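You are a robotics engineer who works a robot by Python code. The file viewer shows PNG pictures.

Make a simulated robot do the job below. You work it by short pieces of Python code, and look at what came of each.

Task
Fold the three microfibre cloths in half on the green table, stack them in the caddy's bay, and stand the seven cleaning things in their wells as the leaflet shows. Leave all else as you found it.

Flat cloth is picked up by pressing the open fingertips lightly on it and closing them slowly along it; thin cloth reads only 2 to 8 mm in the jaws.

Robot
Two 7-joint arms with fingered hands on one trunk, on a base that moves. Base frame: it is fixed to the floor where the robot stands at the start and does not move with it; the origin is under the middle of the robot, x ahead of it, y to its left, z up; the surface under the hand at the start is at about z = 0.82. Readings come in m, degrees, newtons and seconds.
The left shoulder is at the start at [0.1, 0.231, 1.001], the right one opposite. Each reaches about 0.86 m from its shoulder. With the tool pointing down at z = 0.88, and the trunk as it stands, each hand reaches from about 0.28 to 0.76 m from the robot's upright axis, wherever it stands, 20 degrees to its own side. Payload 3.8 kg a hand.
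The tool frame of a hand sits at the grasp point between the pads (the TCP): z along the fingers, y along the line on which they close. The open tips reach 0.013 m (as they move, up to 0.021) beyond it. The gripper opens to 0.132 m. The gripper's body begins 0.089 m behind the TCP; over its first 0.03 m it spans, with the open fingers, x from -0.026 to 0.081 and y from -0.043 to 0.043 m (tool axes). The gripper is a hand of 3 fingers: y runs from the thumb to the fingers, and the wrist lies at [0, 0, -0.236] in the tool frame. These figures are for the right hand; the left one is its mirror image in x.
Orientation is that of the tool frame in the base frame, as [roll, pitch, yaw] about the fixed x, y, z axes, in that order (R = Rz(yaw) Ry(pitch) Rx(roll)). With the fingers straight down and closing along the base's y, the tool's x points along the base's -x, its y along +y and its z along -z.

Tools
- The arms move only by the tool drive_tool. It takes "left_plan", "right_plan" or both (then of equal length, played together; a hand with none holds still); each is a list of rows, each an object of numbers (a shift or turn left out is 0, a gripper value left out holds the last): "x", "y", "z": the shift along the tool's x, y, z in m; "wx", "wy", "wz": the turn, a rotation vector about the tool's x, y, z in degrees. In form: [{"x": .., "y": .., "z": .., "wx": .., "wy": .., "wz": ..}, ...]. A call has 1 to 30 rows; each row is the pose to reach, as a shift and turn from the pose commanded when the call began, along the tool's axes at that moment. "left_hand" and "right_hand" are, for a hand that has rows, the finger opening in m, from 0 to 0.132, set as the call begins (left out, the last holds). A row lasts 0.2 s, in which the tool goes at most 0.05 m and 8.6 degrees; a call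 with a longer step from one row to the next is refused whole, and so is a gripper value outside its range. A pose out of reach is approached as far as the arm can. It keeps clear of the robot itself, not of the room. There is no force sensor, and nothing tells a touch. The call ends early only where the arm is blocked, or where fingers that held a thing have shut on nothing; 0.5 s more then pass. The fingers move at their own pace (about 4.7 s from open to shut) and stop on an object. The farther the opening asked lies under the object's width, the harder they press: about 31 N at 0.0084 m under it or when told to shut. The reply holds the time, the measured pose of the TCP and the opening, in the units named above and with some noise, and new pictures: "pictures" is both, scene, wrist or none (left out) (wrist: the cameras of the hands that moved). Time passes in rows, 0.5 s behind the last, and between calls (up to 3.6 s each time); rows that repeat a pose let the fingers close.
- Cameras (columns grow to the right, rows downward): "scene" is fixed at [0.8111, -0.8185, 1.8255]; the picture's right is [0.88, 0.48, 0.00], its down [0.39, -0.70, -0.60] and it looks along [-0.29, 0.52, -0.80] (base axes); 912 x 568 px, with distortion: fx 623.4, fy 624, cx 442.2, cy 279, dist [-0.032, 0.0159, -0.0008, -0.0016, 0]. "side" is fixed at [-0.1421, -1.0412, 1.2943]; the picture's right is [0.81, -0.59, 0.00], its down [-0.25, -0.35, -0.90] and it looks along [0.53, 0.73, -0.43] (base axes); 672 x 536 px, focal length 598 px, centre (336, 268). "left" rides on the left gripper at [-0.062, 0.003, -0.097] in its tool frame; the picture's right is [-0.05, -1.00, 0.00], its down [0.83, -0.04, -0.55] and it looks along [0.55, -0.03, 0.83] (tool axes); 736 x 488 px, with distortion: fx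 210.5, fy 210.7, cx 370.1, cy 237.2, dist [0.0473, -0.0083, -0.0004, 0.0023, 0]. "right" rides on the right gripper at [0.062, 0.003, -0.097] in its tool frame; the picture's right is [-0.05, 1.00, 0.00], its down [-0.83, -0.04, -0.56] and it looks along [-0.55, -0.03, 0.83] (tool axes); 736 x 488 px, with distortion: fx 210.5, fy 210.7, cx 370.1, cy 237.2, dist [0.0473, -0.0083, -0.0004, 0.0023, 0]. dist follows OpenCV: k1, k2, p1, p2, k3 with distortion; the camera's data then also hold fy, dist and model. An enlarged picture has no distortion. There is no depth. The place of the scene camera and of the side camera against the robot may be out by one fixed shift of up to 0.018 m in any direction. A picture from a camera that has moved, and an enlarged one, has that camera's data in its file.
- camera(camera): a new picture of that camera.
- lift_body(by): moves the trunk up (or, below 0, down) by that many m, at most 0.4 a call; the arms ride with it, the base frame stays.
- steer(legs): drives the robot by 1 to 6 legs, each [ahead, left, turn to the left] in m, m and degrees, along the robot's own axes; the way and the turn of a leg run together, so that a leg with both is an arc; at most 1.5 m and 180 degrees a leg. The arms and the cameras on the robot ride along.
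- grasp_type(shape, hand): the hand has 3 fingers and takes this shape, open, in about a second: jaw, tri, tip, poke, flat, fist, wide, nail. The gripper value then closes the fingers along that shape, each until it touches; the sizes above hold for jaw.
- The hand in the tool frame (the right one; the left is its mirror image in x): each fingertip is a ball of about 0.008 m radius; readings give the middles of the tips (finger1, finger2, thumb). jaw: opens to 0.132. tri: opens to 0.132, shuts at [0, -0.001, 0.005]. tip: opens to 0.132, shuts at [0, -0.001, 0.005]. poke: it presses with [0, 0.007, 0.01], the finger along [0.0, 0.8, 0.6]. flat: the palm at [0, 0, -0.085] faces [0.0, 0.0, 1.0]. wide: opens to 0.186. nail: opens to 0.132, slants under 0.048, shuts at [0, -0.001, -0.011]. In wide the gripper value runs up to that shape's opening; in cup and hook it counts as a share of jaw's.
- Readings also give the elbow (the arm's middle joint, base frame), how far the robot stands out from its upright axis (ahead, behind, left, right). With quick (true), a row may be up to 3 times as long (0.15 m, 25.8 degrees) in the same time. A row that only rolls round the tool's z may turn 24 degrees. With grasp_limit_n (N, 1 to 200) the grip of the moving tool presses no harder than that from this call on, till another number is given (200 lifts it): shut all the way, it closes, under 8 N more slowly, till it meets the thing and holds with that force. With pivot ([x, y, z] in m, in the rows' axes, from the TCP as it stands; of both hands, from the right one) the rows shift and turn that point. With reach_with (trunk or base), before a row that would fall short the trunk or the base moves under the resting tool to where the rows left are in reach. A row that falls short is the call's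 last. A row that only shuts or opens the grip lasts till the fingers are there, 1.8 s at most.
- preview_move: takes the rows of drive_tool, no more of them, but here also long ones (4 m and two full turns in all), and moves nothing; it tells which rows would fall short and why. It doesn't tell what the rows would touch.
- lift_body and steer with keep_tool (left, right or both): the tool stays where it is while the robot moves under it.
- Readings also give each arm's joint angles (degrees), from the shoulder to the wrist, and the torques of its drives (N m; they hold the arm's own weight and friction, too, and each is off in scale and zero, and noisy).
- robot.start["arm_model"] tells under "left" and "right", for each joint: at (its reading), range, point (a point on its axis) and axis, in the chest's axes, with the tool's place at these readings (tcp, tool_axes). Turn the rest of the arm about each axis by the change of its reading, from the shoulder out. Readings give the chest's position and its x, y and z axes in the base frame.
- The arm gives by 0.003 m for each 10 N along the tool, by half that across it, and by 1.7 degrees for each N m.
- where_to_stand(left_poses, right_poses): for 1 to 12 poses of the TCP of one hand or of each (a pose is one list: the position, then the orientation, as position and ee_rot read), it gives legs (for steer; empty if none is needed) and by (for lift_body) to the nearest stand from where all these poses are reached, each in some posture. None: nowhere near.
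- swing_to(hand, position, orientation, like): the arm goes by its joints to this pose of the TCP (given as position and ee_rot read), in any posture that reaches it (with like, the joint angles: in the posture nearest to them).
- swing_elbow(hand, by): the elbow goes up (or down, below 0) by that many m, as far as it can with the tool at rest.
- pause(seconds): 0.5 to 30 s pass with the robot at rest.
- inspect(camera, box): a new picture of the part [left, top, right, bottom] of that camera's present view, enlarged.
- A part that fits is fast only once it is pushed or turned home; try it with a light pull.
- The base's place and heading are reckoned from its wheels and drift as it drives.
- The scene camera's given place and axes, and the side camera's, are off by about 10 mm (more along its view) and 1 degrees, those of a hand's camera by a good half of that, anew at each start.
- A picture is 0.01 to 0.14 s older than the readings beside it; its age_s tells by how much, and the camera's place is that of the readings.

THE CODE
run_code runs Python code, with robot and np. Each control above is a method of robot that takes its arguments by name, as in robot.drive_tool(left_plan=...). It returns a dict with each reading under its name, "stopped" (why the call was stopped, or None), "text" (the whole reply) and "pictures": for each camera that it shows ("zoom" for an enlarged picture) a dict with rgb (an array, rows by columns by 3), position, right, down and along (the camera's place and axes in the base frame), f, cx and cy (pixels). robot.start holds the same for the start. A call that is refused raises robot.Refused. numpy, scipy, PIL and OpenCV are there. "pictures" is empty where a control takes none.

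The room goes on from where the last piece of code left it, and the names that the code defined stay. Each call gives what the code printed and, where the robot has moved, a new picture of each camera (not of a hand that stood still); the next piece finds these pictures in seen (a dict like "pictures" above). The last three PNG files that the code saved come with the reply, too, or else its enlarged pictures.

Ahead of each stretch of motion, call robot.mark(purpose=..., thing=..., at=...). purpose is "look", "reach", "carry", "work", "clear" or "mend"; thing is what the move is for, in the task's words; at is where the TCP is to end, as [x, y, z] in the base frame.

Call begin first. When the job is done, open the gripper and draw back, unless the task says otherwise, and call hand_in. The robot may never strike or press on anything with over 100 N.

Request:
begin()

```text
The code runs in /workdir/runs/start0.
time_s: 0.0
left_position: [0.4329, 0.2704, 1.07]
left_ee_rot: [180.0, 0.1, -179.6]
left_finger_gap: 0.132
left_shape: jaw
left_fingertips: [[-0.0121, 0.0738, 0.0057], [0.0115, 0.0733, 0.0048], [0.0007, -0.0754, 0.0041]]
left_joint angles: [166.3, 85.3, -91.2, 97.6, -54.5, 114.8, -37.2]
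left_joint torques: [9.31, -4.05, 5.68, -2.34, -0.06, 0.01, -0.04]
left_elbow: [0.2531, 0.4641, 1.165]
right_position: [0.3619, -0.0783, 1.0328]
right_ee_rot: [-179.9, 0.0, 179.8]
right_finger_gap: 0.132
right_shape: jaw
right_fingertips: [[0.012, 0.0732, 0.0059], [-0.0116, 0.0737, 0.0047], [-0.0002, -0.0749, 0.0042]]
right_joint angles: [155.8, 62.2, -71.0, 109.8, 131.5, -103.7, -0.5]
right_joint torques: [12.39, 0.14, 7.46, -2.72, 0.0, 0.01, 0.38]
right_elbow: [0.3361, -0.3621, 1.18]
trunk travel left (down, up): [-0.279, 0.203]
robot x, y, heading: [-0.0001, -0.0022, -0.0]
stands out: [0.52, 0.29, 0.53, 0.43]
chest position: [0.0585, 0.0, 0.9821]
chest axes: [[0.8317, 0.0, -0.5553], [0.0, 1.0, 0.0], [0.5553, 0.0, 0.8317]]
at 0 s; pictures: scene, right, left, side
```

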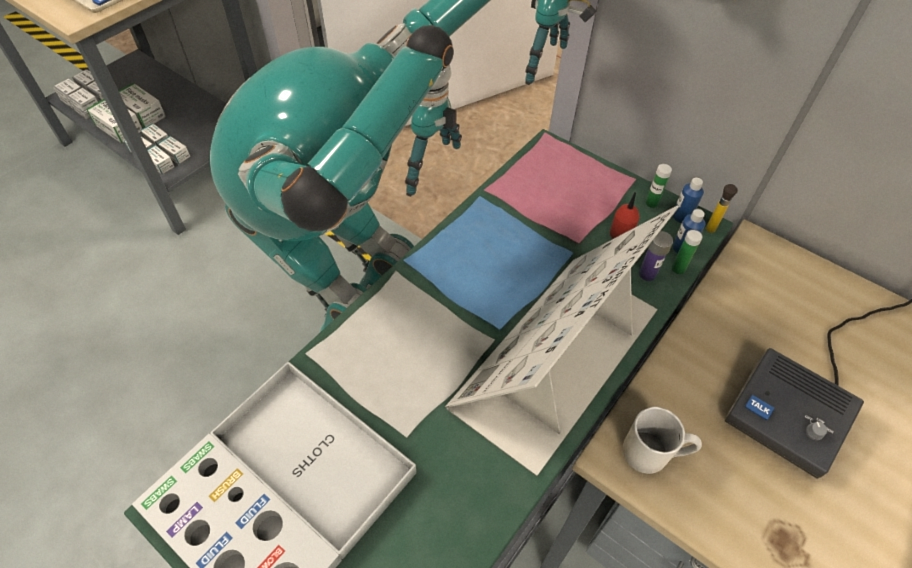

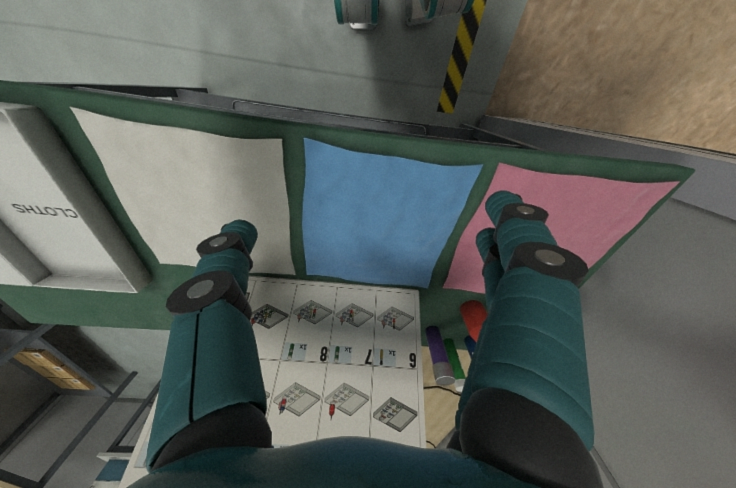

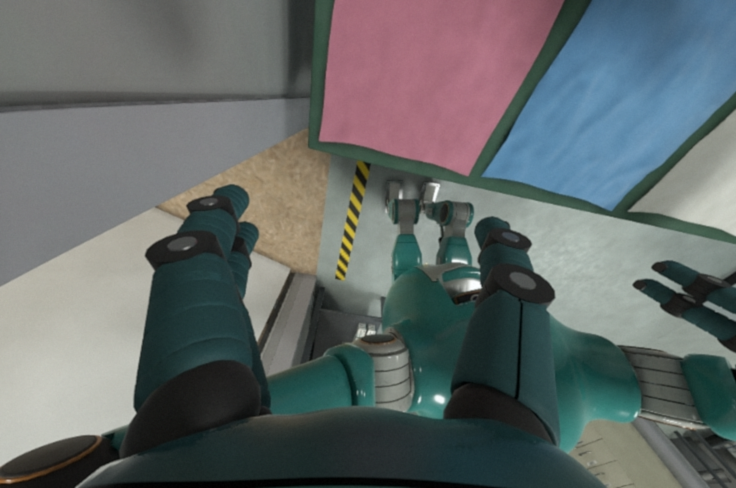

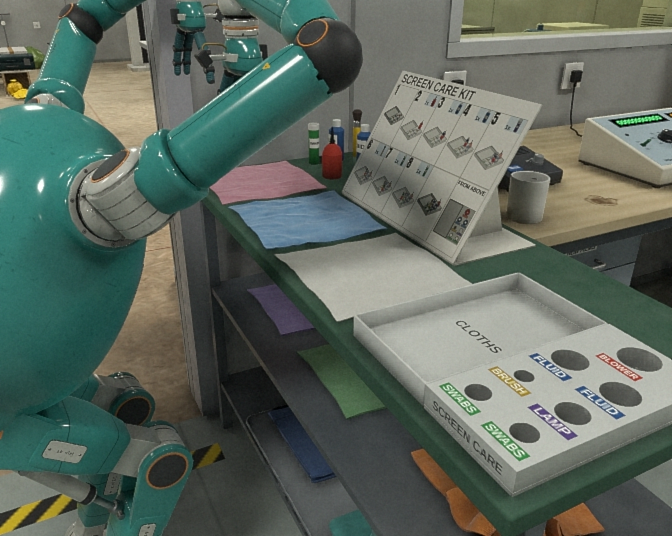

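```python
import numpy as np, json
from PIL import Image
print(robot.start.keys())
print(robot.start['arm_model'])
for k,p in robot.start['pictures'].items():
    print(k,{a:(b if a!='rgb' else b.shape) for a,b in p.items()})
r=robot.inspect(camera='side',box=[335,60,555,270]); Image.fromarray(r['pictures']['zoom']['rgb']).save('a.png')
print(r['text'])
r=robot.inspect(camera='scene',box=[600,150,750,295]); Image.fromarray(r['pictures']['zoom']['rgb']).save('b.png')
r=robot.inspect(camera='right',box=[230,270,440,460]); Image.fromarray(r['pictures']['zoom']['rgb'][::-1,::-1]).save('c.png')
```

```text
dict_keys(['stopped', 'text', 'time_s', 'left_position', 'left_ee_rot', 'left_finger_gap', 'left_shape', 'left_fingertips', 'left_joint angles', 'left_joint torques', 'left_elbow', 'right_position', 'right_ee_rot', 'right_finger_gap', 'right_shape', 'right_fingertips', 'right_joint angles', 'right_joint torques', 'right_elbow', 'trunk travel left (down, up)', 'robot x, y, heading', 'stands out', 'chest position', 'chest axes', 'pictures', 'arm_model'])
{'left': {'at': [166.34, 85.31, -91.21, 97.62, -54.54, 114.84, -37.21], 'range': [[-66.0, 170.0], [-23.0, 147.0], [-147.0, 147.0], [2.0, 144.0], [-164.0, 164.0], [-115.0, 115.0], [-172.0, 172.0]], 'point': [[0.02, 0.1739, 0.0], [0.0248, 0.231, 0.0384], [0.0333, 0.3064, 0.0984], [0.0603, 0.464, 0.2605], [0.0853, 0.4159, 0.3442], [0.131, 0.2705, 0.4772], [0.1617, 0.2705, 0.4316]], 'axis': [[0.0, -0.9553, -0.2955], [-0.9717, -0.0698, 0.2256], [-0.088, -0.7795, -0.6202], [0.9668, 0.083, -0.2415], [-0.2259, 0.7188, -0.6575], [0.6579, 0.6104, 0.4411], [-0.557, 0.0002, 0.8305]], 'slides': [False, False, False, False, False, False, False], 'tcp': [0.2627, 0.2704, 0.281], 'tool_axes': [[-0.8305, -0.0071, -0.557], [-0.0058, 1.0, -0.0041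], [0.557, -0.0002, -0.8305]]}, 'right': {'at': [155.82, 62.2, -70.95, 109.77, 131.46, -103.73, -0.54], 'range': [[-66.0, 170.0], [-23.0, 147.0], [-147.0, 147.0], [2.0, 144.0], [-164.0, 164.0], [-115.0, 115.0], [-172.0, 172.0]], 'point': [[0.02, -0.1739, 0.0], [0.0284, -0.2314, 0.0373], [0.0564, -0.2783, 0.1171], [0.121, -0.3624, 0.3185], [0.1173, -0.2748, 0.366], [0.093, -0.0781, 0.4071], [0.1235, -0.0782, 0.3614]], 'axis': [[0.0, -0.9553, 0.2955], [0.9123, -0.121, -0.3913], [0.2895, -0.485, 0.8252], [-0.9569, -0.1683, 0.2368], [-0.1205, 0.9716, 0.2035], [0.8317, -0.0131, 0.5551], [0.5551, -0.0012, -0.8318]], 'slides': [False, False, False, False, False, False, False], 'tcp': [0.2242, -0.0784, 0.2106], 'tool_axes': [[-0.8318, 0.0038, -0.5551], [0.0038, 1.0, 0.0011], [0.5551, -0.0012, -0.8318]]}}
scene {'position': array([ 0.8111, -0.8185,  1.8255]), 'right': array([0.8766, 0.4811, 0.    ]), 'down': array([ 0.3853, -0.7021, -0.5988]), 'along': array([-0.2881,  0.5249, -0.8009]), 'f': 623.4, 'cx': 442.2, 'cy': 279.0, 'fy': 624.0, 'dist': array([-0.032 ,  0.0159, -0.0008, -0.0016,  0.    ]), 'model': 'radial', 'age_s': 0.096, 'rgb': (568, 912, 3)}
right {'position': array([ 0.3002, -0.0756,  1.1307]), 'right': array([ 5.720e-02,  9.984e-01, -7.000e-04]), 'down': array([ 0.83  , -0.0473,  0.5557]), 'along': array([ 0.5548, -0.0324, -0.8314]), 'f': 210.5, 'cx': 370.1, 'cy': 237.2, 'fy': 210.7, 'dist': array([ 0.0473, -0.0083, -0.0004,  0.0023,  0.    ]), 'model': 'radial', 'age_s': 0.096, 'rgb': (488, 736, 3)}
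left {'position': array([0.4954, 0.2743, 1.1669]), 'right': array([ 5.740e-02, -9.984e-01, -2.000e-04]), 'down': array([-0.832 , -0.0479,  0.5528]), 'along': array([-0.5519, -0.0317, -0.8333]), 'f': 210.5, 'cx': 370.1, 'cy': 237.2, 'fy': 210.7, 'dist': array([ 0.0473, -0.0083, -0.0004,  0.0023,  0.    ]), 'model': 'radial', 'age_s': 0.081, 'rgb': (488, 736, 3)}
side {'position': array([-0.1421, -1.0412,  1.2943]), 'right': array([ 0.8107, -0.5855,  0.    ]), 'down': array([-0.2537, -0.3512, -0.9013]), 'along': array([ 0.5277,  0.7306, -0.4332]), 'f': 598.4, 'cx': 336.0, 'cy': 268.0, 'age_s': 0.083, 'rgb': (536, 672, 3)}
2.55 times; it has an f, cx and cy of its own
at 0 s; pictures: a.png, b.png, c.png
```

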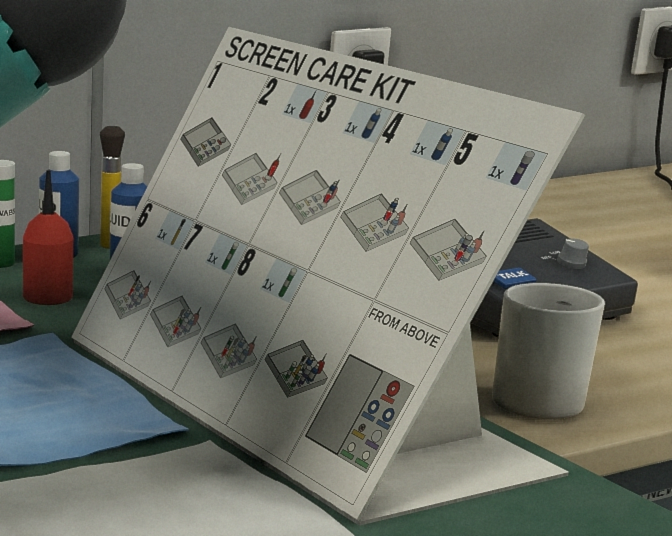

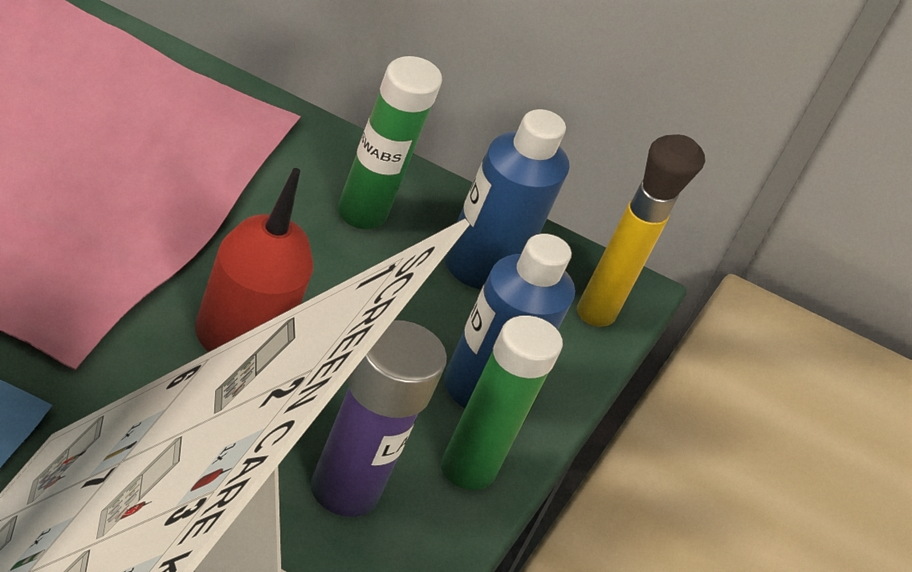

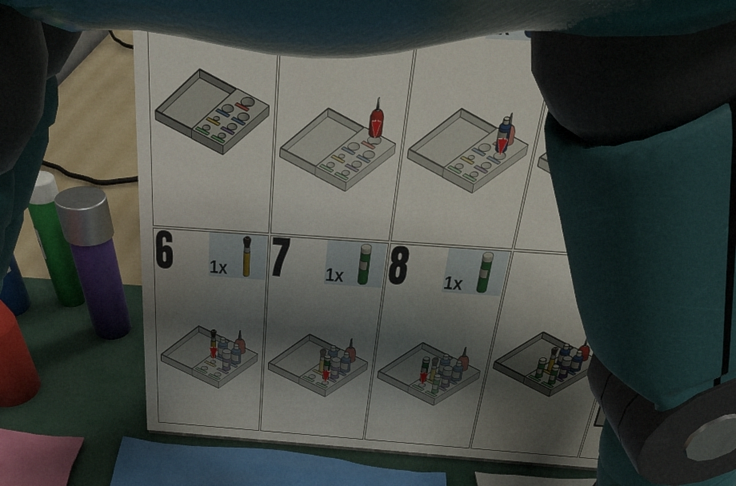

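```python
from PIL import Image
def zoom(cam,box,name,flip=False):
    r=robot.inspect(camera=cam,box=box); p=r['pictures']['zoom']
    im=p['rgb'][::-1,::-1] if flip else p['rgb']
    Image.fromarray(im).save(name); return p
z1=zoom('side',[385,85,475,160],'a.png')
z2=zoom('side',[440,100,530,180],'b.png')
z3=zoom('side',[410,170,500,250],'c.png')
```

```text
at 0 s; pictures: a.png, b.png, c.png
```

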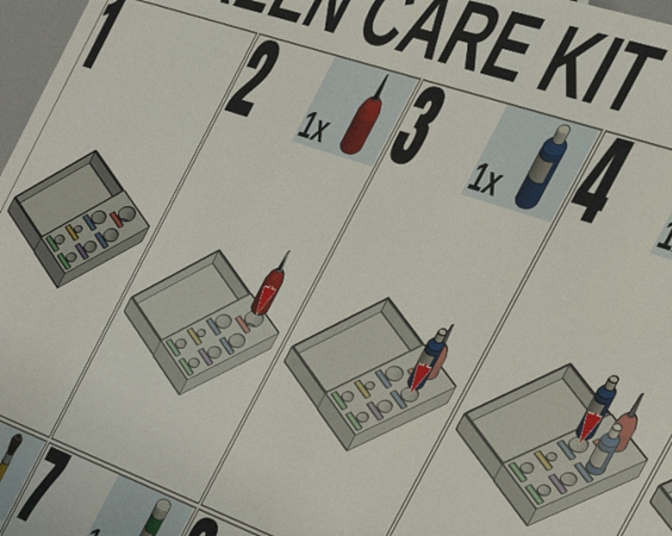

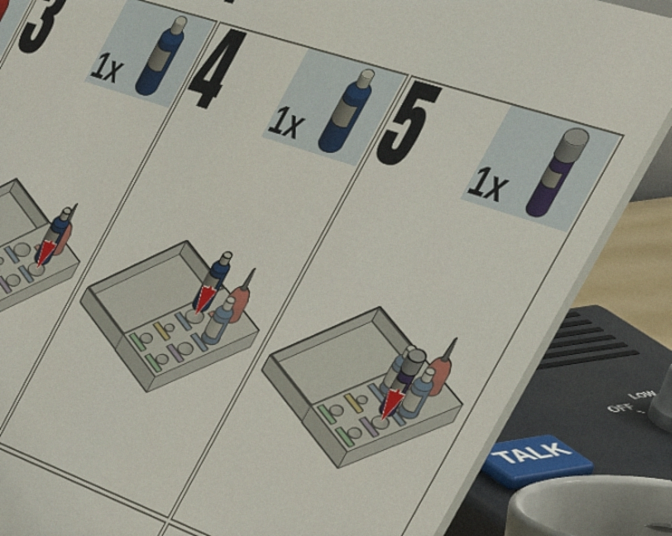

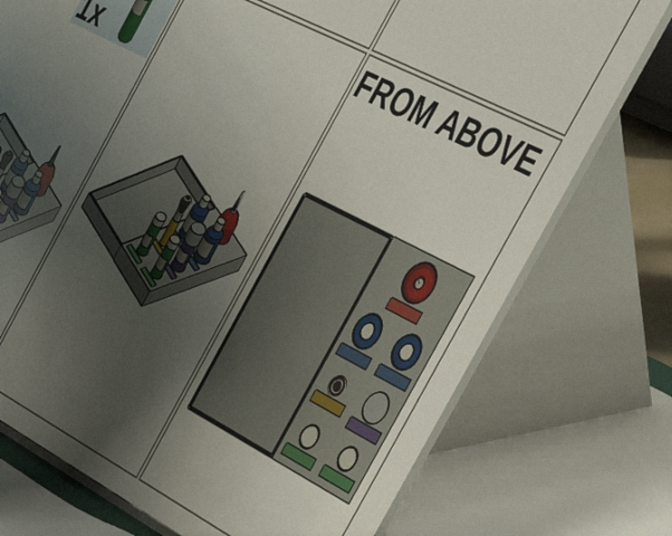

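```python
z1=zoom('side',[350,140,440,220],'a.png')
z2=zoom('side',[340,260,672,510],'b.png')
z3=zoom('right',[265,290,385,425],'c.png',True)
```

```text
at 0 s; pictures: a.png, b.png, c.png
```

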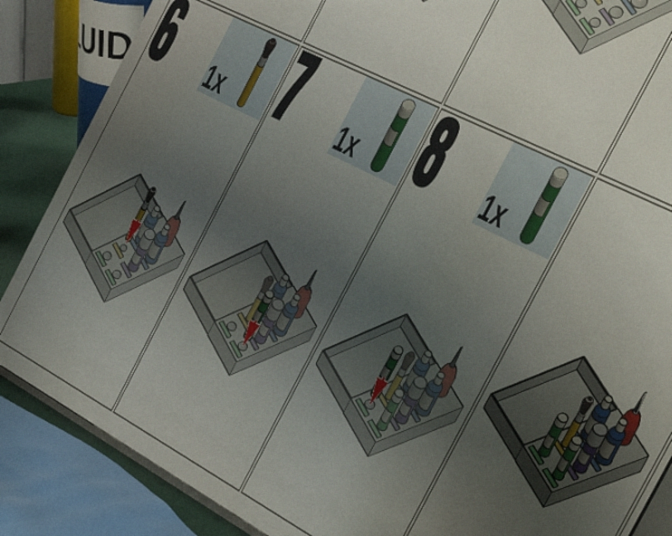

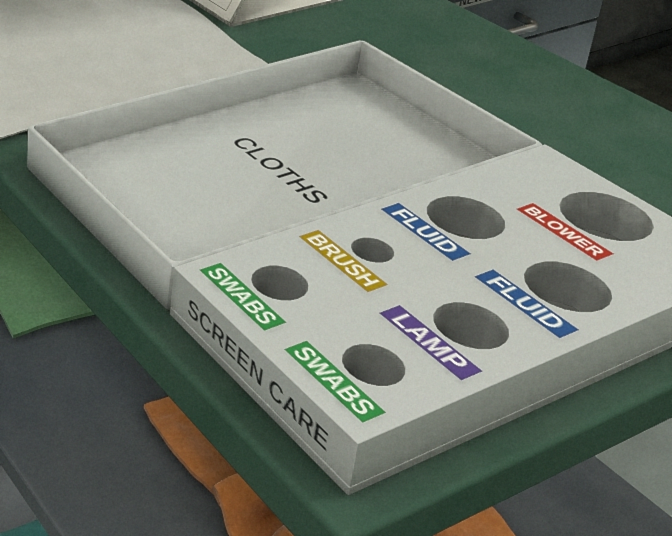

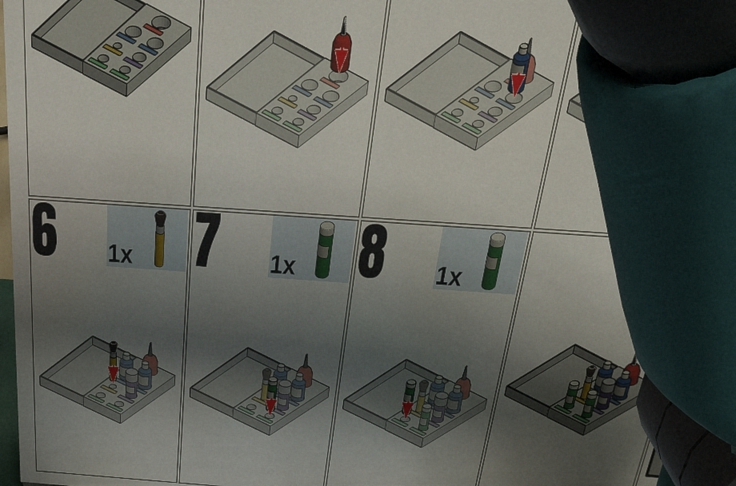

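```python
import cv2
from scipy.spatial.transform import Rotation as Rot
np.set_printoptions(precision=4,suppress=True,linewidth=160)
def Kof(p): return np.array([[p['f'],0,p['cx']],[0,p.get('fy',p['f']),p['cy']],[0,0,1.]])
def ray(p,uv):
    d=p.get('dist',None)
    if d is None: d=np.zeros(5)
    x=cv2.undistortPointsIter(np.array([[uv]],float),Kof(p),np.array(d,float),None,None,(cv2.TERM_CRITERIA_COUNT|cv2.TERM_CRITERIA_EPS,100,1e-10))[0,0]
    v=x[0]*np.array(p['right'])+x[1]*np.array(p['down'])+np.array(p['along'])
    return np.array(p['position'],float),v/np.linalg.norm(v)
def onz(p,uv,z):
    o,v=ray(p,uv); return o+v*(z-o[2])/v[2]
def proj(p,X):
    X=np.atleast_2d(np.array(X,float))-np.array(p['position'])
    Rm=np.array([p['right'],p['down'],p['along']]); c=X@Rm.T
    d=p.get('dist',None)
    if d is None: d=np.zeros(5)
    return cv2.projectPoints(c,np.zeros(3),np.zeros(3),Kof(p),np.array(d,float))[0][:,0]
def tri(*pu):
    A=np.zeros((3,3));b=np.zeros(3);rs=[]
    for p,uv in pu:
        o,v=ray(p,uv);M=np.eye(3)-np.outer(v,v);A+=M;b+=M@o;rs.append((o,M))
    X=np.linalg.solve(A,b);return X,[round(float(np.linalg.norm(M@(X-o))),4) for o,M in rs]
S0=robot.start['pictures']
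def ortho(p,z,x0,x1,y0,y1,res=0.001):
    xs=np.arange(x1,x0,-res);ys=np.arange(y1,y0,-res)
    X,Y=np.meshgrid(xs,ys,indexing='ij')
    P=np.stack([X.ravel(),Y.ravel(),np.full(X.size,z)],1)
    uv=proj(p,P).reshape(X.shape+(2,)).astype(np.float32)
    dep=((P-np.array(p['position']))@np.array(p['along'])).reshape(X.shape)
    uv[dep<0.02]=-10
    im=cv2.remap(p['rgb'],uv[...,0],uv[...,1],cv2.INTER_CUBIC)
    im=np.ascontiguousarray(im)
    for x in np.arange(np.ceil(x0*10)/10,x1,0.1):
        r=int(round((x1-x)/res));cv2.line(im,(0,r),(im.shape[1],r),(255,255,0),1);cv2.putText(im,'%.1f'%x,(2,r-2),0,0.4,(255,255,0),1)
    for y in np.arange(np.ceil(y0*10)/10,y1,0.1):
        c=int(round((y1-y)/res));cv2.line(im,(c,0),(c,im.shape[0]),(255,255,0),1);cv2.putText(im,'%.1f'%y,(c+2,12),0,0.4,(255,255,0),1)
    return im
def save(im,n): Image.fromarray(np.ascontiguousarray(im)).save(n)
save(ortho(S0['scene'],0.82,0.2,0.9,-0.85,0.55),'a.png')
save(ortho(S0['right'],0.82,0.2,0.9,-0.85,0.55),'b.png')
save(ortho(S0['side'],0.82,0.2,0.9,-0.85,0.55),'c.png')
```

```text
at 0 s; pictures: a.png, b.png, c.png
```

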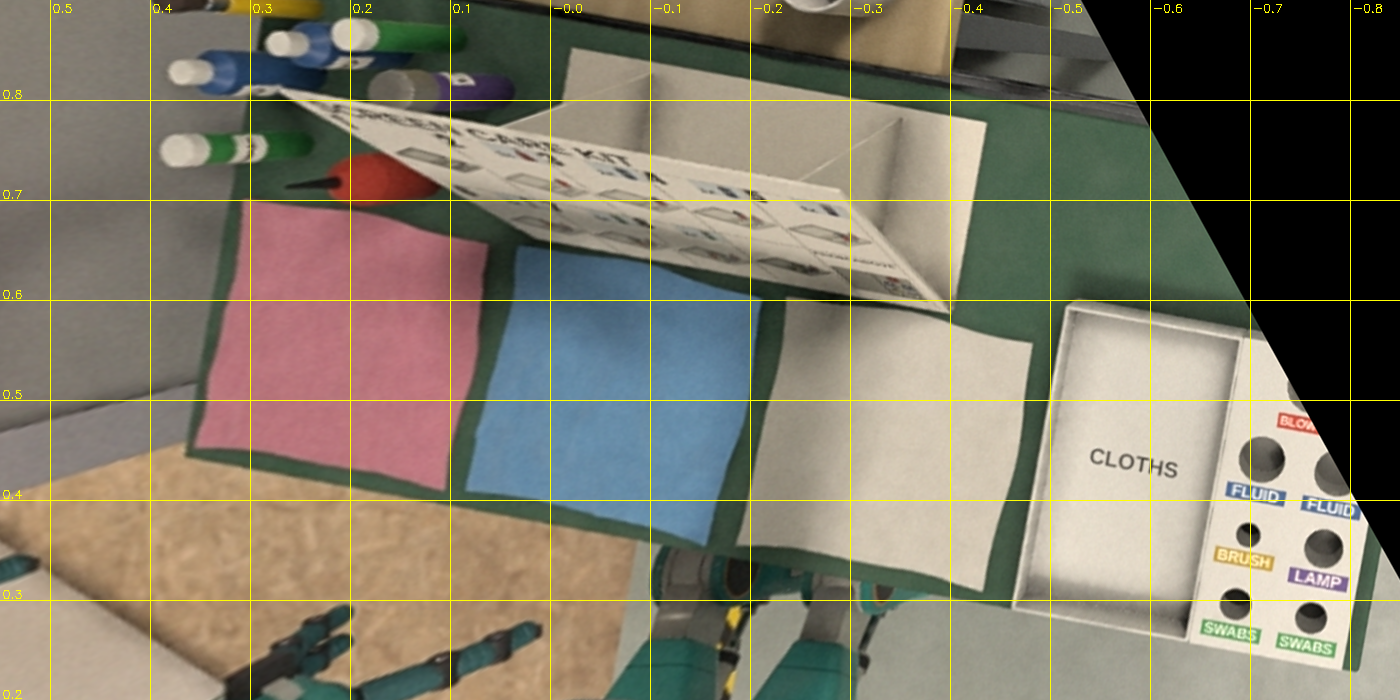

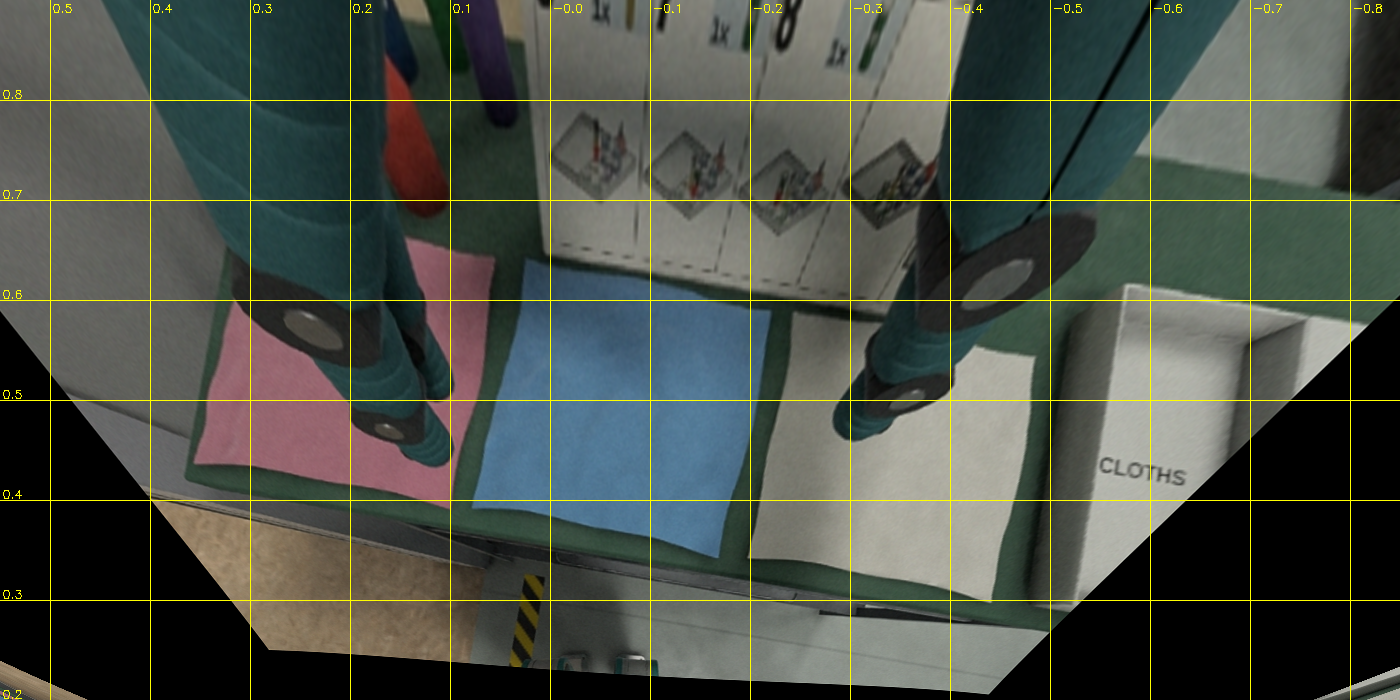

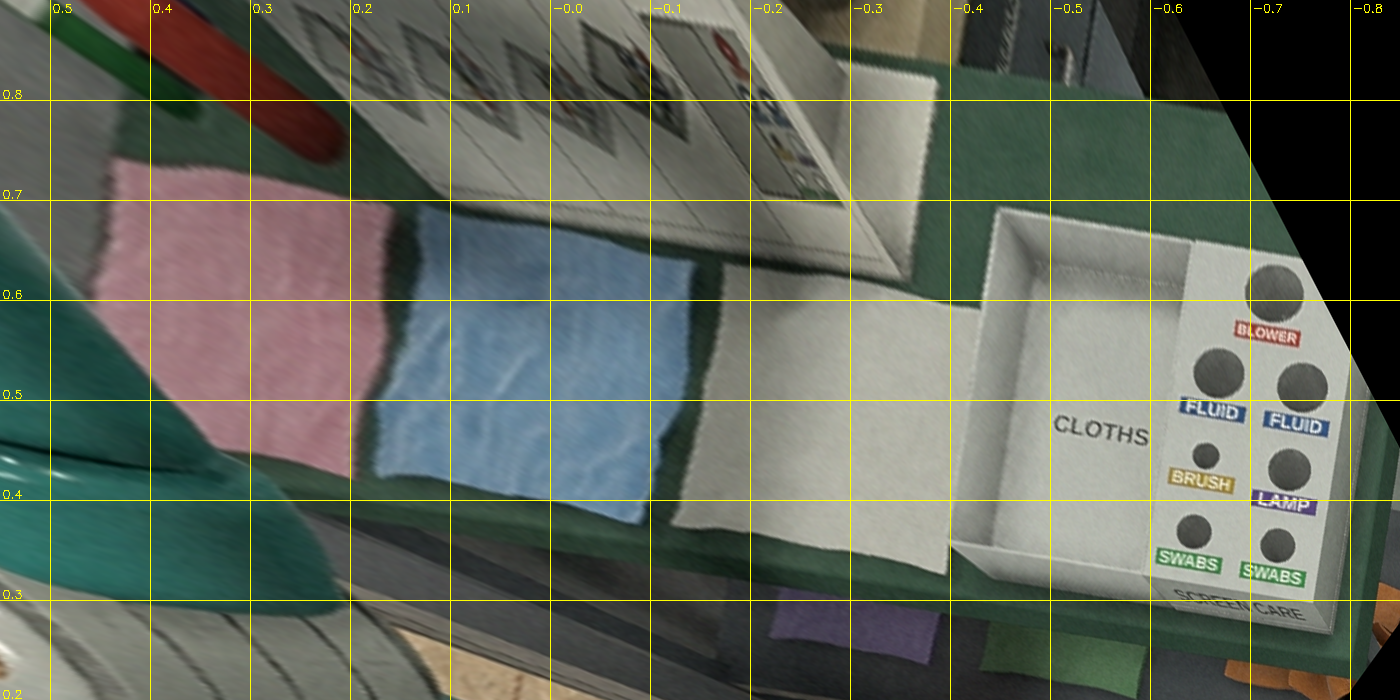

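```python
Z={}
Z['sc1']=zoom('scene',[470,115,650,255],'a.png')
Z['sc2']=zoom('scene',[380,185,590,340],'b.png')
Z['sc3']=zoom('scene',[280,260,560,480],'c.png')
for k in Z: print(k,{a:(b if a!='rgb' else b.shape) for a,b in Z[k].items()})
```

```text
sc1 {'position': array([ 0.8111, -0.8185,  1.8255]), 'right': array([0.8766, 0.4811, 0.    ]), 'down': array([ 0.3853, -0.7021, -0.5988]), 'along': array([-0.2881,  0.5249, -0.8009]), 'f': 2531.8, 'cx': -25.4, 'cy': 668.9, 'age_s': 0.096, 'rgb': (572, 912, 3)}
sc2 {'position': array([ 0.8111, -0.8185,  1.8255]), 'right': array([0.8766, 0.4811, 0.    ]), 'down': array([ 0.3853, -0.7021, -0.5988]), 'along': array([-0.2881,  0.5249, -0.8009]), 'f': 2294.0, 'cx': 297.4, 'cy': 346.3, 'age_s': 0.096, 'rgb': (572, 912, 3)}
sc3 {'position': array([ 0.8111, -0.8185,  1.8255]), 'right': array([0.8766, 0.4811, 0.    ]), 'down': array([ 0.3853, -0.7021, -0.5988]), 'along': array([-0.2881,  0.5249, -0.8009]), 'f': 1612.6, 'cx': 513.1, 'cy': 49.1, 'age_s': 0.096, 'rgb': (572, 912, 3)}
at 0 s; pictures: a.png, b.png, c.png
```

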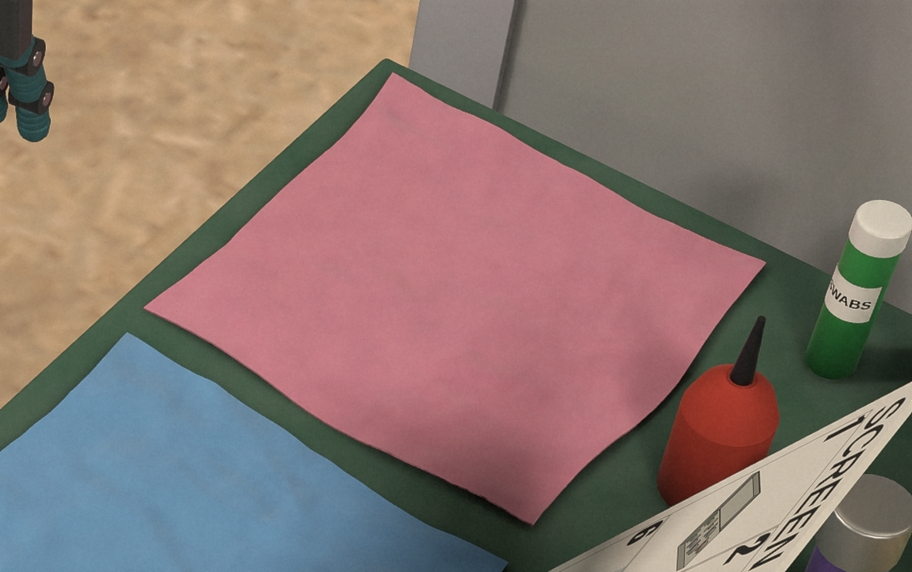

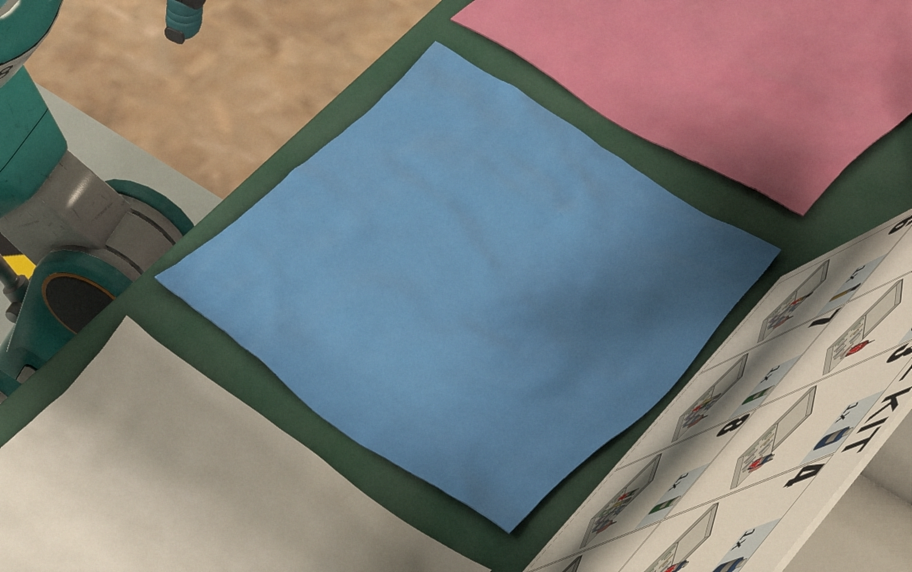

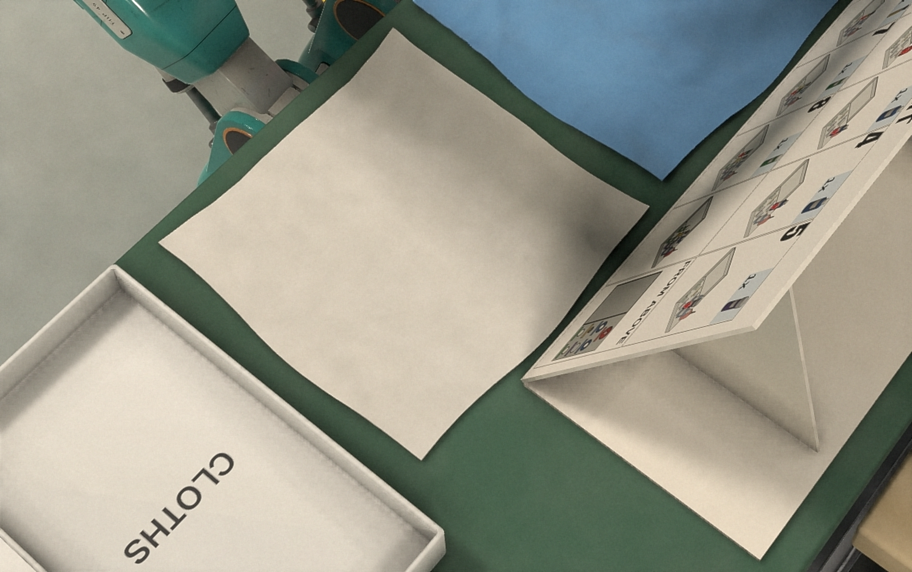

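```python
Z['sd1']=zoom('side',[195,100,385,260],'a.png')
Z['sd2']=zoom('side',[260,200,540,360],'b.png')
Z['sd3']=zoom('side',[340,260,672,536],'c.png')
```

```text
at 0 s; pictures: a.png, b.png, c.png
```

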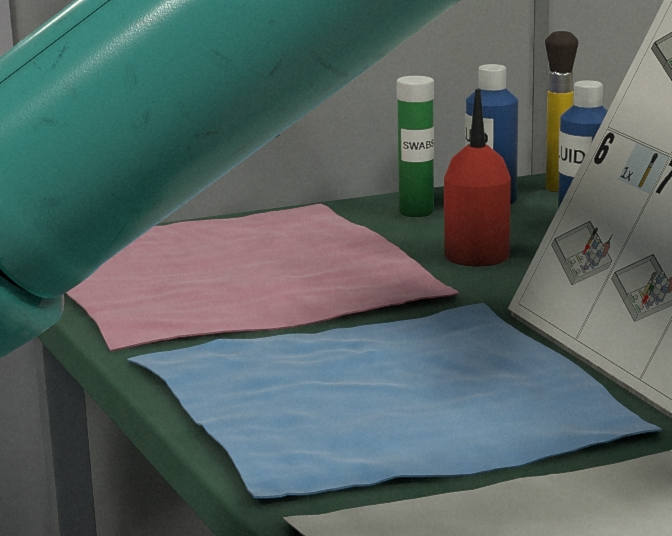

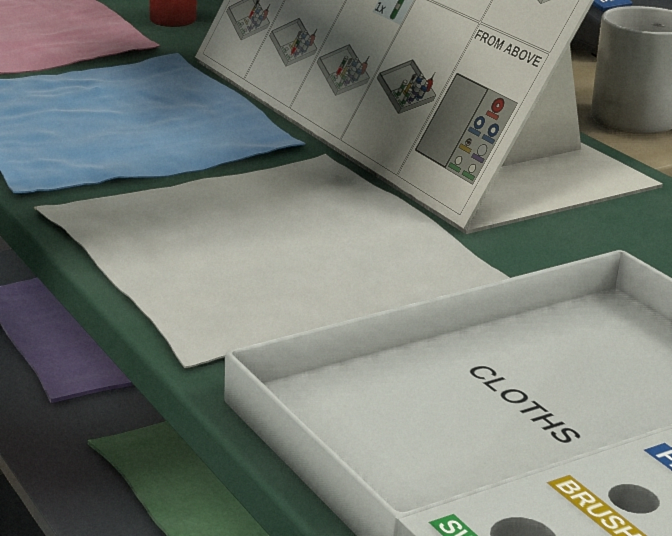

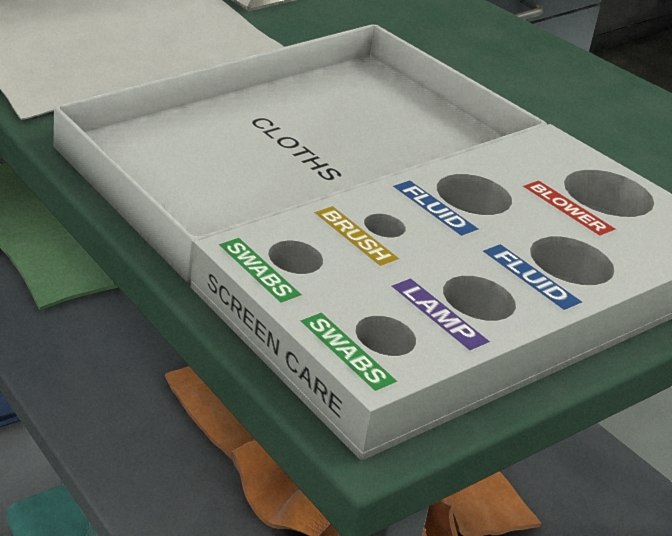

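```python
Z['r1']=zoom('right',[420,130,710,310],'a.png')
Z['r2']=zoom('right',[260,120,500,310],'b.png')
Z['r3']=zoom('right',[0,85,300,310],'c.png')
```

```text
at 0 s; pictures: a.png, b.png, c.png
```

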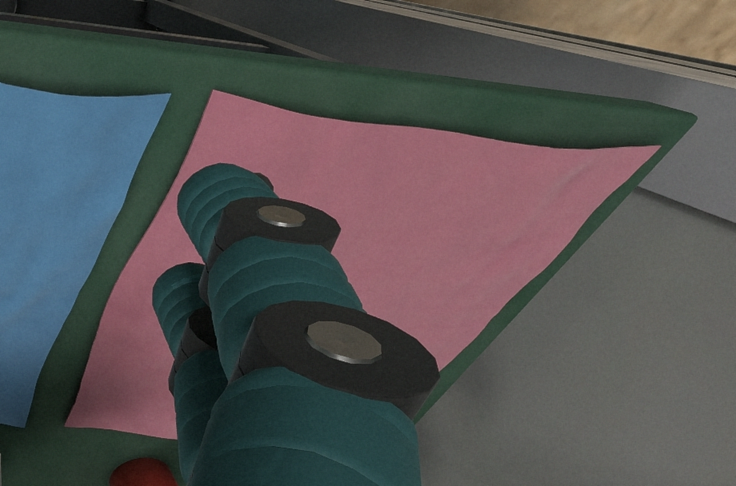

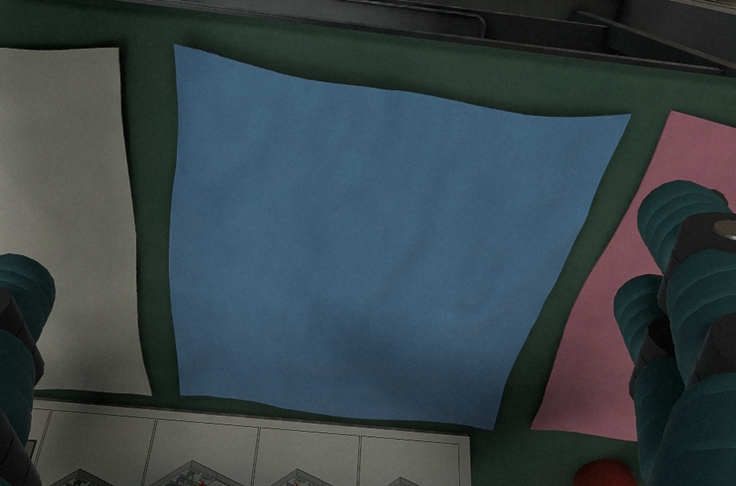

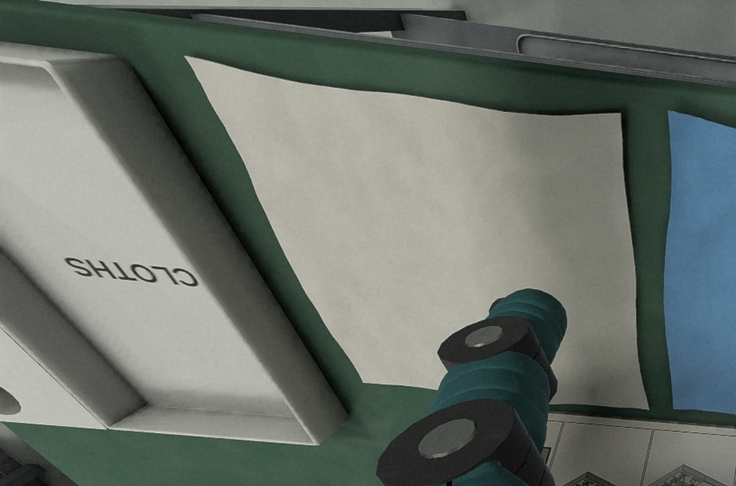

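```python
Z['l1']=zoom('left',[290,60,660,280],'a.png')
Z['sc4']=zoom('scene',[390,0,600,205],'b.png')
Z['sc5']=zoom('scene',[110,350,430,568],'c.png')
```

```text
at 0 s; pictures: a.png, b.png, c.png
```

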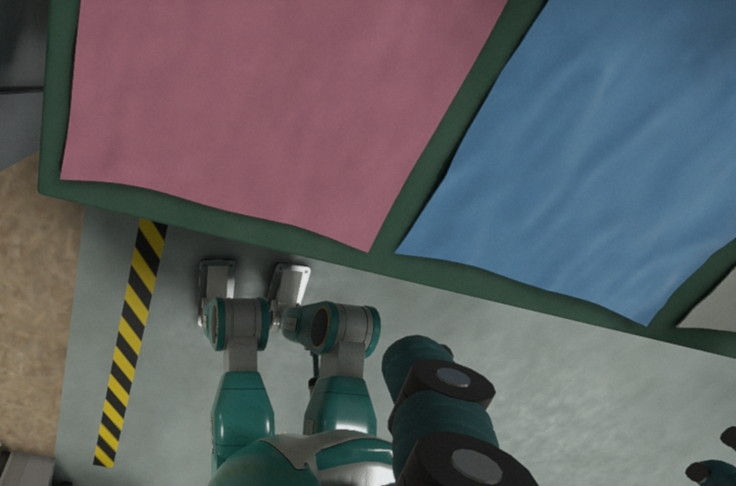

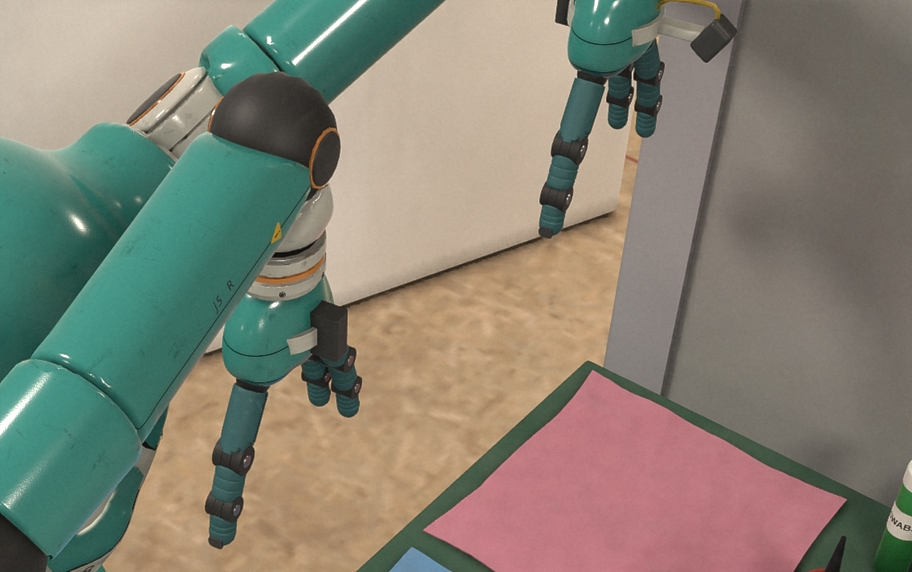

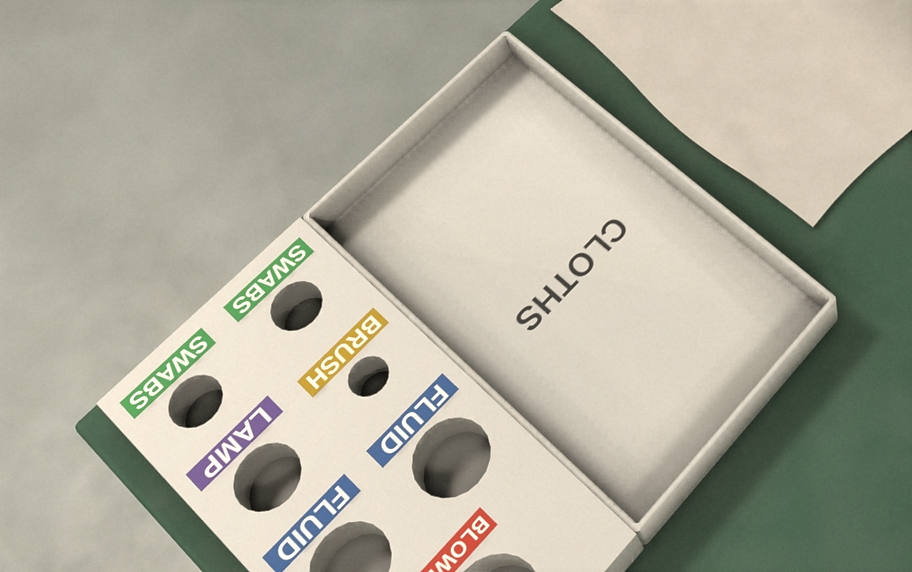

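```python
from scipy.optimize import least_squares
OBS=[]  # (camname, pic, point, uv, sigma_px)
def addobs(cam,pic,d,s=1.5):
    for k,uv in d.items(): OBS.append((cam,pic,k,uv,s))
addobs('scene',Z['sc1'],dict(pNL=(393,72),pNR=(144,307),pFL=(766,262),pFR=(532,524),bNL=(127,333),blowtip=(762,317),swA=(882,214)))
addobs('scene',Z['sc2'],dict(pNR=(451,19),bNL=(436,41),bNR=(155,277),bFL=(780,250),bFR=(511,533),wNL=(127,316),pFR=(803,214)))
addobs('scene',Z['sc3'],dict(wNL=(393,28),wNR=(159,243),wFL=(650,206),wFR=(422,460),bFR=(663,181),lfBR=(762,558)))
addobs('scene',Z['sc5'],dict(hSi=(296.5,305.5),hSo=(195,401),hB=(368.5,376),hL=(267.5,477),hFi=(451,457.5),cNR=(98,405)))
addobs('scene',Z['sc5'],dict(cNL=(506,31),cFL=(836,298)),3)
addobs('scene',Z['sc4'],dict(Lt=(551,224),Lf1=(645,127),Lf2=(618,119),Rt=(222,533),Rf1=(319,395),Rf2=(348,406)),3)
addobs('side',Z['sd1'],dict(pFL=(323,204),pFR=(458,293),pNR=(110,348),bNL=(128,359),bFL=(484,304),bFR=(661,429),bNR=(254,497),wNL=(284,517),blowtip=(478,89),swA=(415,80)))
addobs('side',Z['sd2'],dict(wNL=(35,207),wFL=(326,155),wNR=(184,366),bFR=(304,144),lfBR=(663,185)))
addobs('side',Z['sd2'],dict(cNL=(226,353),cFL=(621,251)),3)
addobs('side',Z['sd3'],dict(hSi=(295.5,257),hSo=(385.5,335.5),hB=(384.5,225),hL=(479.5,298),hFi=(474,194),cNR=(370,410)))
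addobs('right',Z['r1'],dict(bNL=(171,93),pNR=(213,89),pNL=(661,146),pFR=(65,427),bFL=(25,427)))
addobs('right',Z['r2'],dict(wNL=(119,47),bNR=(174,43),bNL=(631,114),pNR=(671,110),bFR=(180,395),wFL=(151,396),bFL=(493,430),pFR=(531,429)))
addobs('right',Z['r3'],dict(wNR=(185,56),wNL=(621,113),wFR=(363,382),wFL=(649,409)))
addobs('right',Z['r3'],dict(cFL=(317,445)),3)
addobs('left',Z['l1'],dict(pNL=(60,179),pNR=(368,252),bNL=(395,253),bNR=(646,326),wNL=(677,327)))
def Rof(rot): return Rot.from_euler('xyz',rot,degrees=True).as_matrix()
st=robot.start
KNOWN={}
for h,c in (('left','L'),('right','R')):
    Rm=Rof(st[h+'_ee_rot']);P=np.array(st[h+'_position'])
    for n,t in zip(('f1','f2','t'),st[h+'_fingertips']): KNOWN[c+n]=(P+Rm@np.array(t),0.003)
CAMS=['scene','side','right','left']
def corr(p,c):
    # c: 6-vector (rot in cam axes, shift in cam axes)
    Rm=np.array([p['right'],p['down'],p['along']]).T
    u,_,vt=np.linalg.svd(Rm);Rm=u@vt
    R2=Rm@Rot.from_rotvec(c[:3]).as_matrix()
    q=dict(p);q['position']=np.array(p['position'])+Rm@c[3:];q['right'],q['down'],q['along']=R2.T
    return q
def BA(planes=[]):
    names=sorted({o[2] for o in OBS})
    X0=[]
    for n in names:
        oo=[(o[1],o[3]) for o in OBS if o[2]==n]
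        if n in KNOWN: X0.append(KNOWN[n][0])
        elif len({tuple(np.round(o[0]['position'],2)) for o in oo})>1: X0.append(tri(*oo)[0])
        else: X0.append(onz(oo[0][0],oo[0][1],0.83))
    x0=np.concatenate([np.zeros(24),np.ravel(X0),[0.82]*len(planes)])
    def f(x):
        C=x[:24].reshape(4,6);X=x[24:24+3*len(names)].reshape(-1,3);r=[];cache={}
        for cam,p,n,uv,s in OBS:
            if id(p) not in cache: cache[id(p)]=corr(p,C[CAMS.index(cam)])
            r.extend((proj(cache[id(p)],X[names.index(n)])[0]-uv)/s)
        for i,c in enumerate(CAMS):
            r.extend(C[i,:3]/np.radians(0.8 if i<2 else 0.5)); r.extend(C[i,3:]/(0.013 if i<2 else 0.004))
        for n,(P,s) in KNOWN.items():
            if n in names: r.extend((X[names.index(n)]-P)/s)
        for j,(pl,s) in enumerate(planes):
            for n in pl: r.append((X[names.index(n),2]-x[24+3*len(names)+j])/s)
        return np.array(r)
    s=least_squares(f,x0,loss='soft_l1',f_scale=2)
    C=dict(zip(CAMS,s.x[:24].reshape(4,6)));X=dict(zip(names,s.x[24:24+3*len(names)].reshape(-1,3)))
    r=f(s.x)
    for i,o in enumerate(OBS):
        if np.hypot(*r[2*i:2*i+2])>2.2: print('res',o[0],o[2],r[2*i:2*i+2])
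    return C,X,s.x[24+3*len(names):]
cl=[c+k for c in 'pbw' for k in ('NL','NR','FL','FR')]
PL=[(cl,0.001),(['hSi','hSo','hB','hL','hFi','cNR'],0.0005)]
CAL,PT,zs=BA(PL)
for c in CAMS: print(c,np.degrees(CAL[c][:3]),CAL[c][3:])
for n in PT: print(n,PT[n], (PT[n]-KNOWN[n][0]) if n in KNOWN else '')
print(zs)
```

```text
scene [ 0.2309 -0.599  -0.3897] [-0.0047  0.0014  0.0021]
side [-0.4948  0.9469 -0.1383] [-0.0114  0.0185  0.0092]
right [-0.0544 -0.5346 -0.4092] [ 0.0048 -0.001  -0.0004]
left [-0.2366  0.2579  0.0692] [ 0.0015  0.0047 -0.0055]
Lf1 [0.4434 0.3445 1.0652] [-0.0011  0.0002  0.0009]
Lf2 [0.4207 0.3439 1.0657] [-0.0002  0.0003  0.0005]
Lt [0.4321 0.1954 1.0667] [-0.0006  0.0004  0.0008]
Rf1 [ 0.3514 -0.0055  1.0256] [ 0.0013 -0.0004 -0.0011]
Rf2 [ 0.3748 -0.0057  1.0263] [ 0.001  -0.0011 -0.0017]
Rt [ 0.363  -0.1544  1.0271] [ 0.0011 -0.0012 -0.0016]
bFL [0.6367 0.0258 0.8233] 
bFR [ 0.5875 -0.2173  0.8234] 
bNL [0.391  0.0789 0.8209] 
bNR [ 0.3409 -0.1646  0.8247] 
blowtip [0.706  0.1278 0.9436] 
cFL [ 0.5891 -0.5298  0.8523] 
cNL [ 0.296  -0.4805  0.8522] 
cNR [ 0.2414 -0.7992  0.8535] 
hB [ 0.3703 -0.708   0.8536] 
hFi [ 0.4432 -0.7206  0.8535] 
hL [ 0.3579 -0.7812  0.8535] 
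hSi [ 0.3032 -0.6968  0.8535] 
hSo [ 0.2905 -0.7699  0.8536] 
lfBR [ 0.7652 -0.4373  0.8207] 
pFL [0.6799 0.3007 0.8227] 
pFR [0.6377 0.0565 0.823 ] 
pNL [0.432  0.3464 0.8237] 
pNR [0.3901 0.1005 0.8211] 
swA [0.7335 0.2485 0.9249] 
wFL [ 0.5886 -0.2413  0.8222] 
wFR [ 0.5453 -0.4867  0.8222] 
wNL [ 0.3414 -0.1944  0.8238] 
wNR [ 0.2975 -0.44    0.8228] 
[0.8228 0.8536]
at 0 s; pictures: none, as the robot has not moved
```

```python
Z['sc6']=zoom('scene',[520,0,780,260],'a.png')
Z['sd4']=zoom('side',[120,0,400,260],'b.png')
Z['l2']=zoom('left',[0,0,420,330],'c.png')
```

```text
at 0 s; pictures: a.png, b.png, c.png
```

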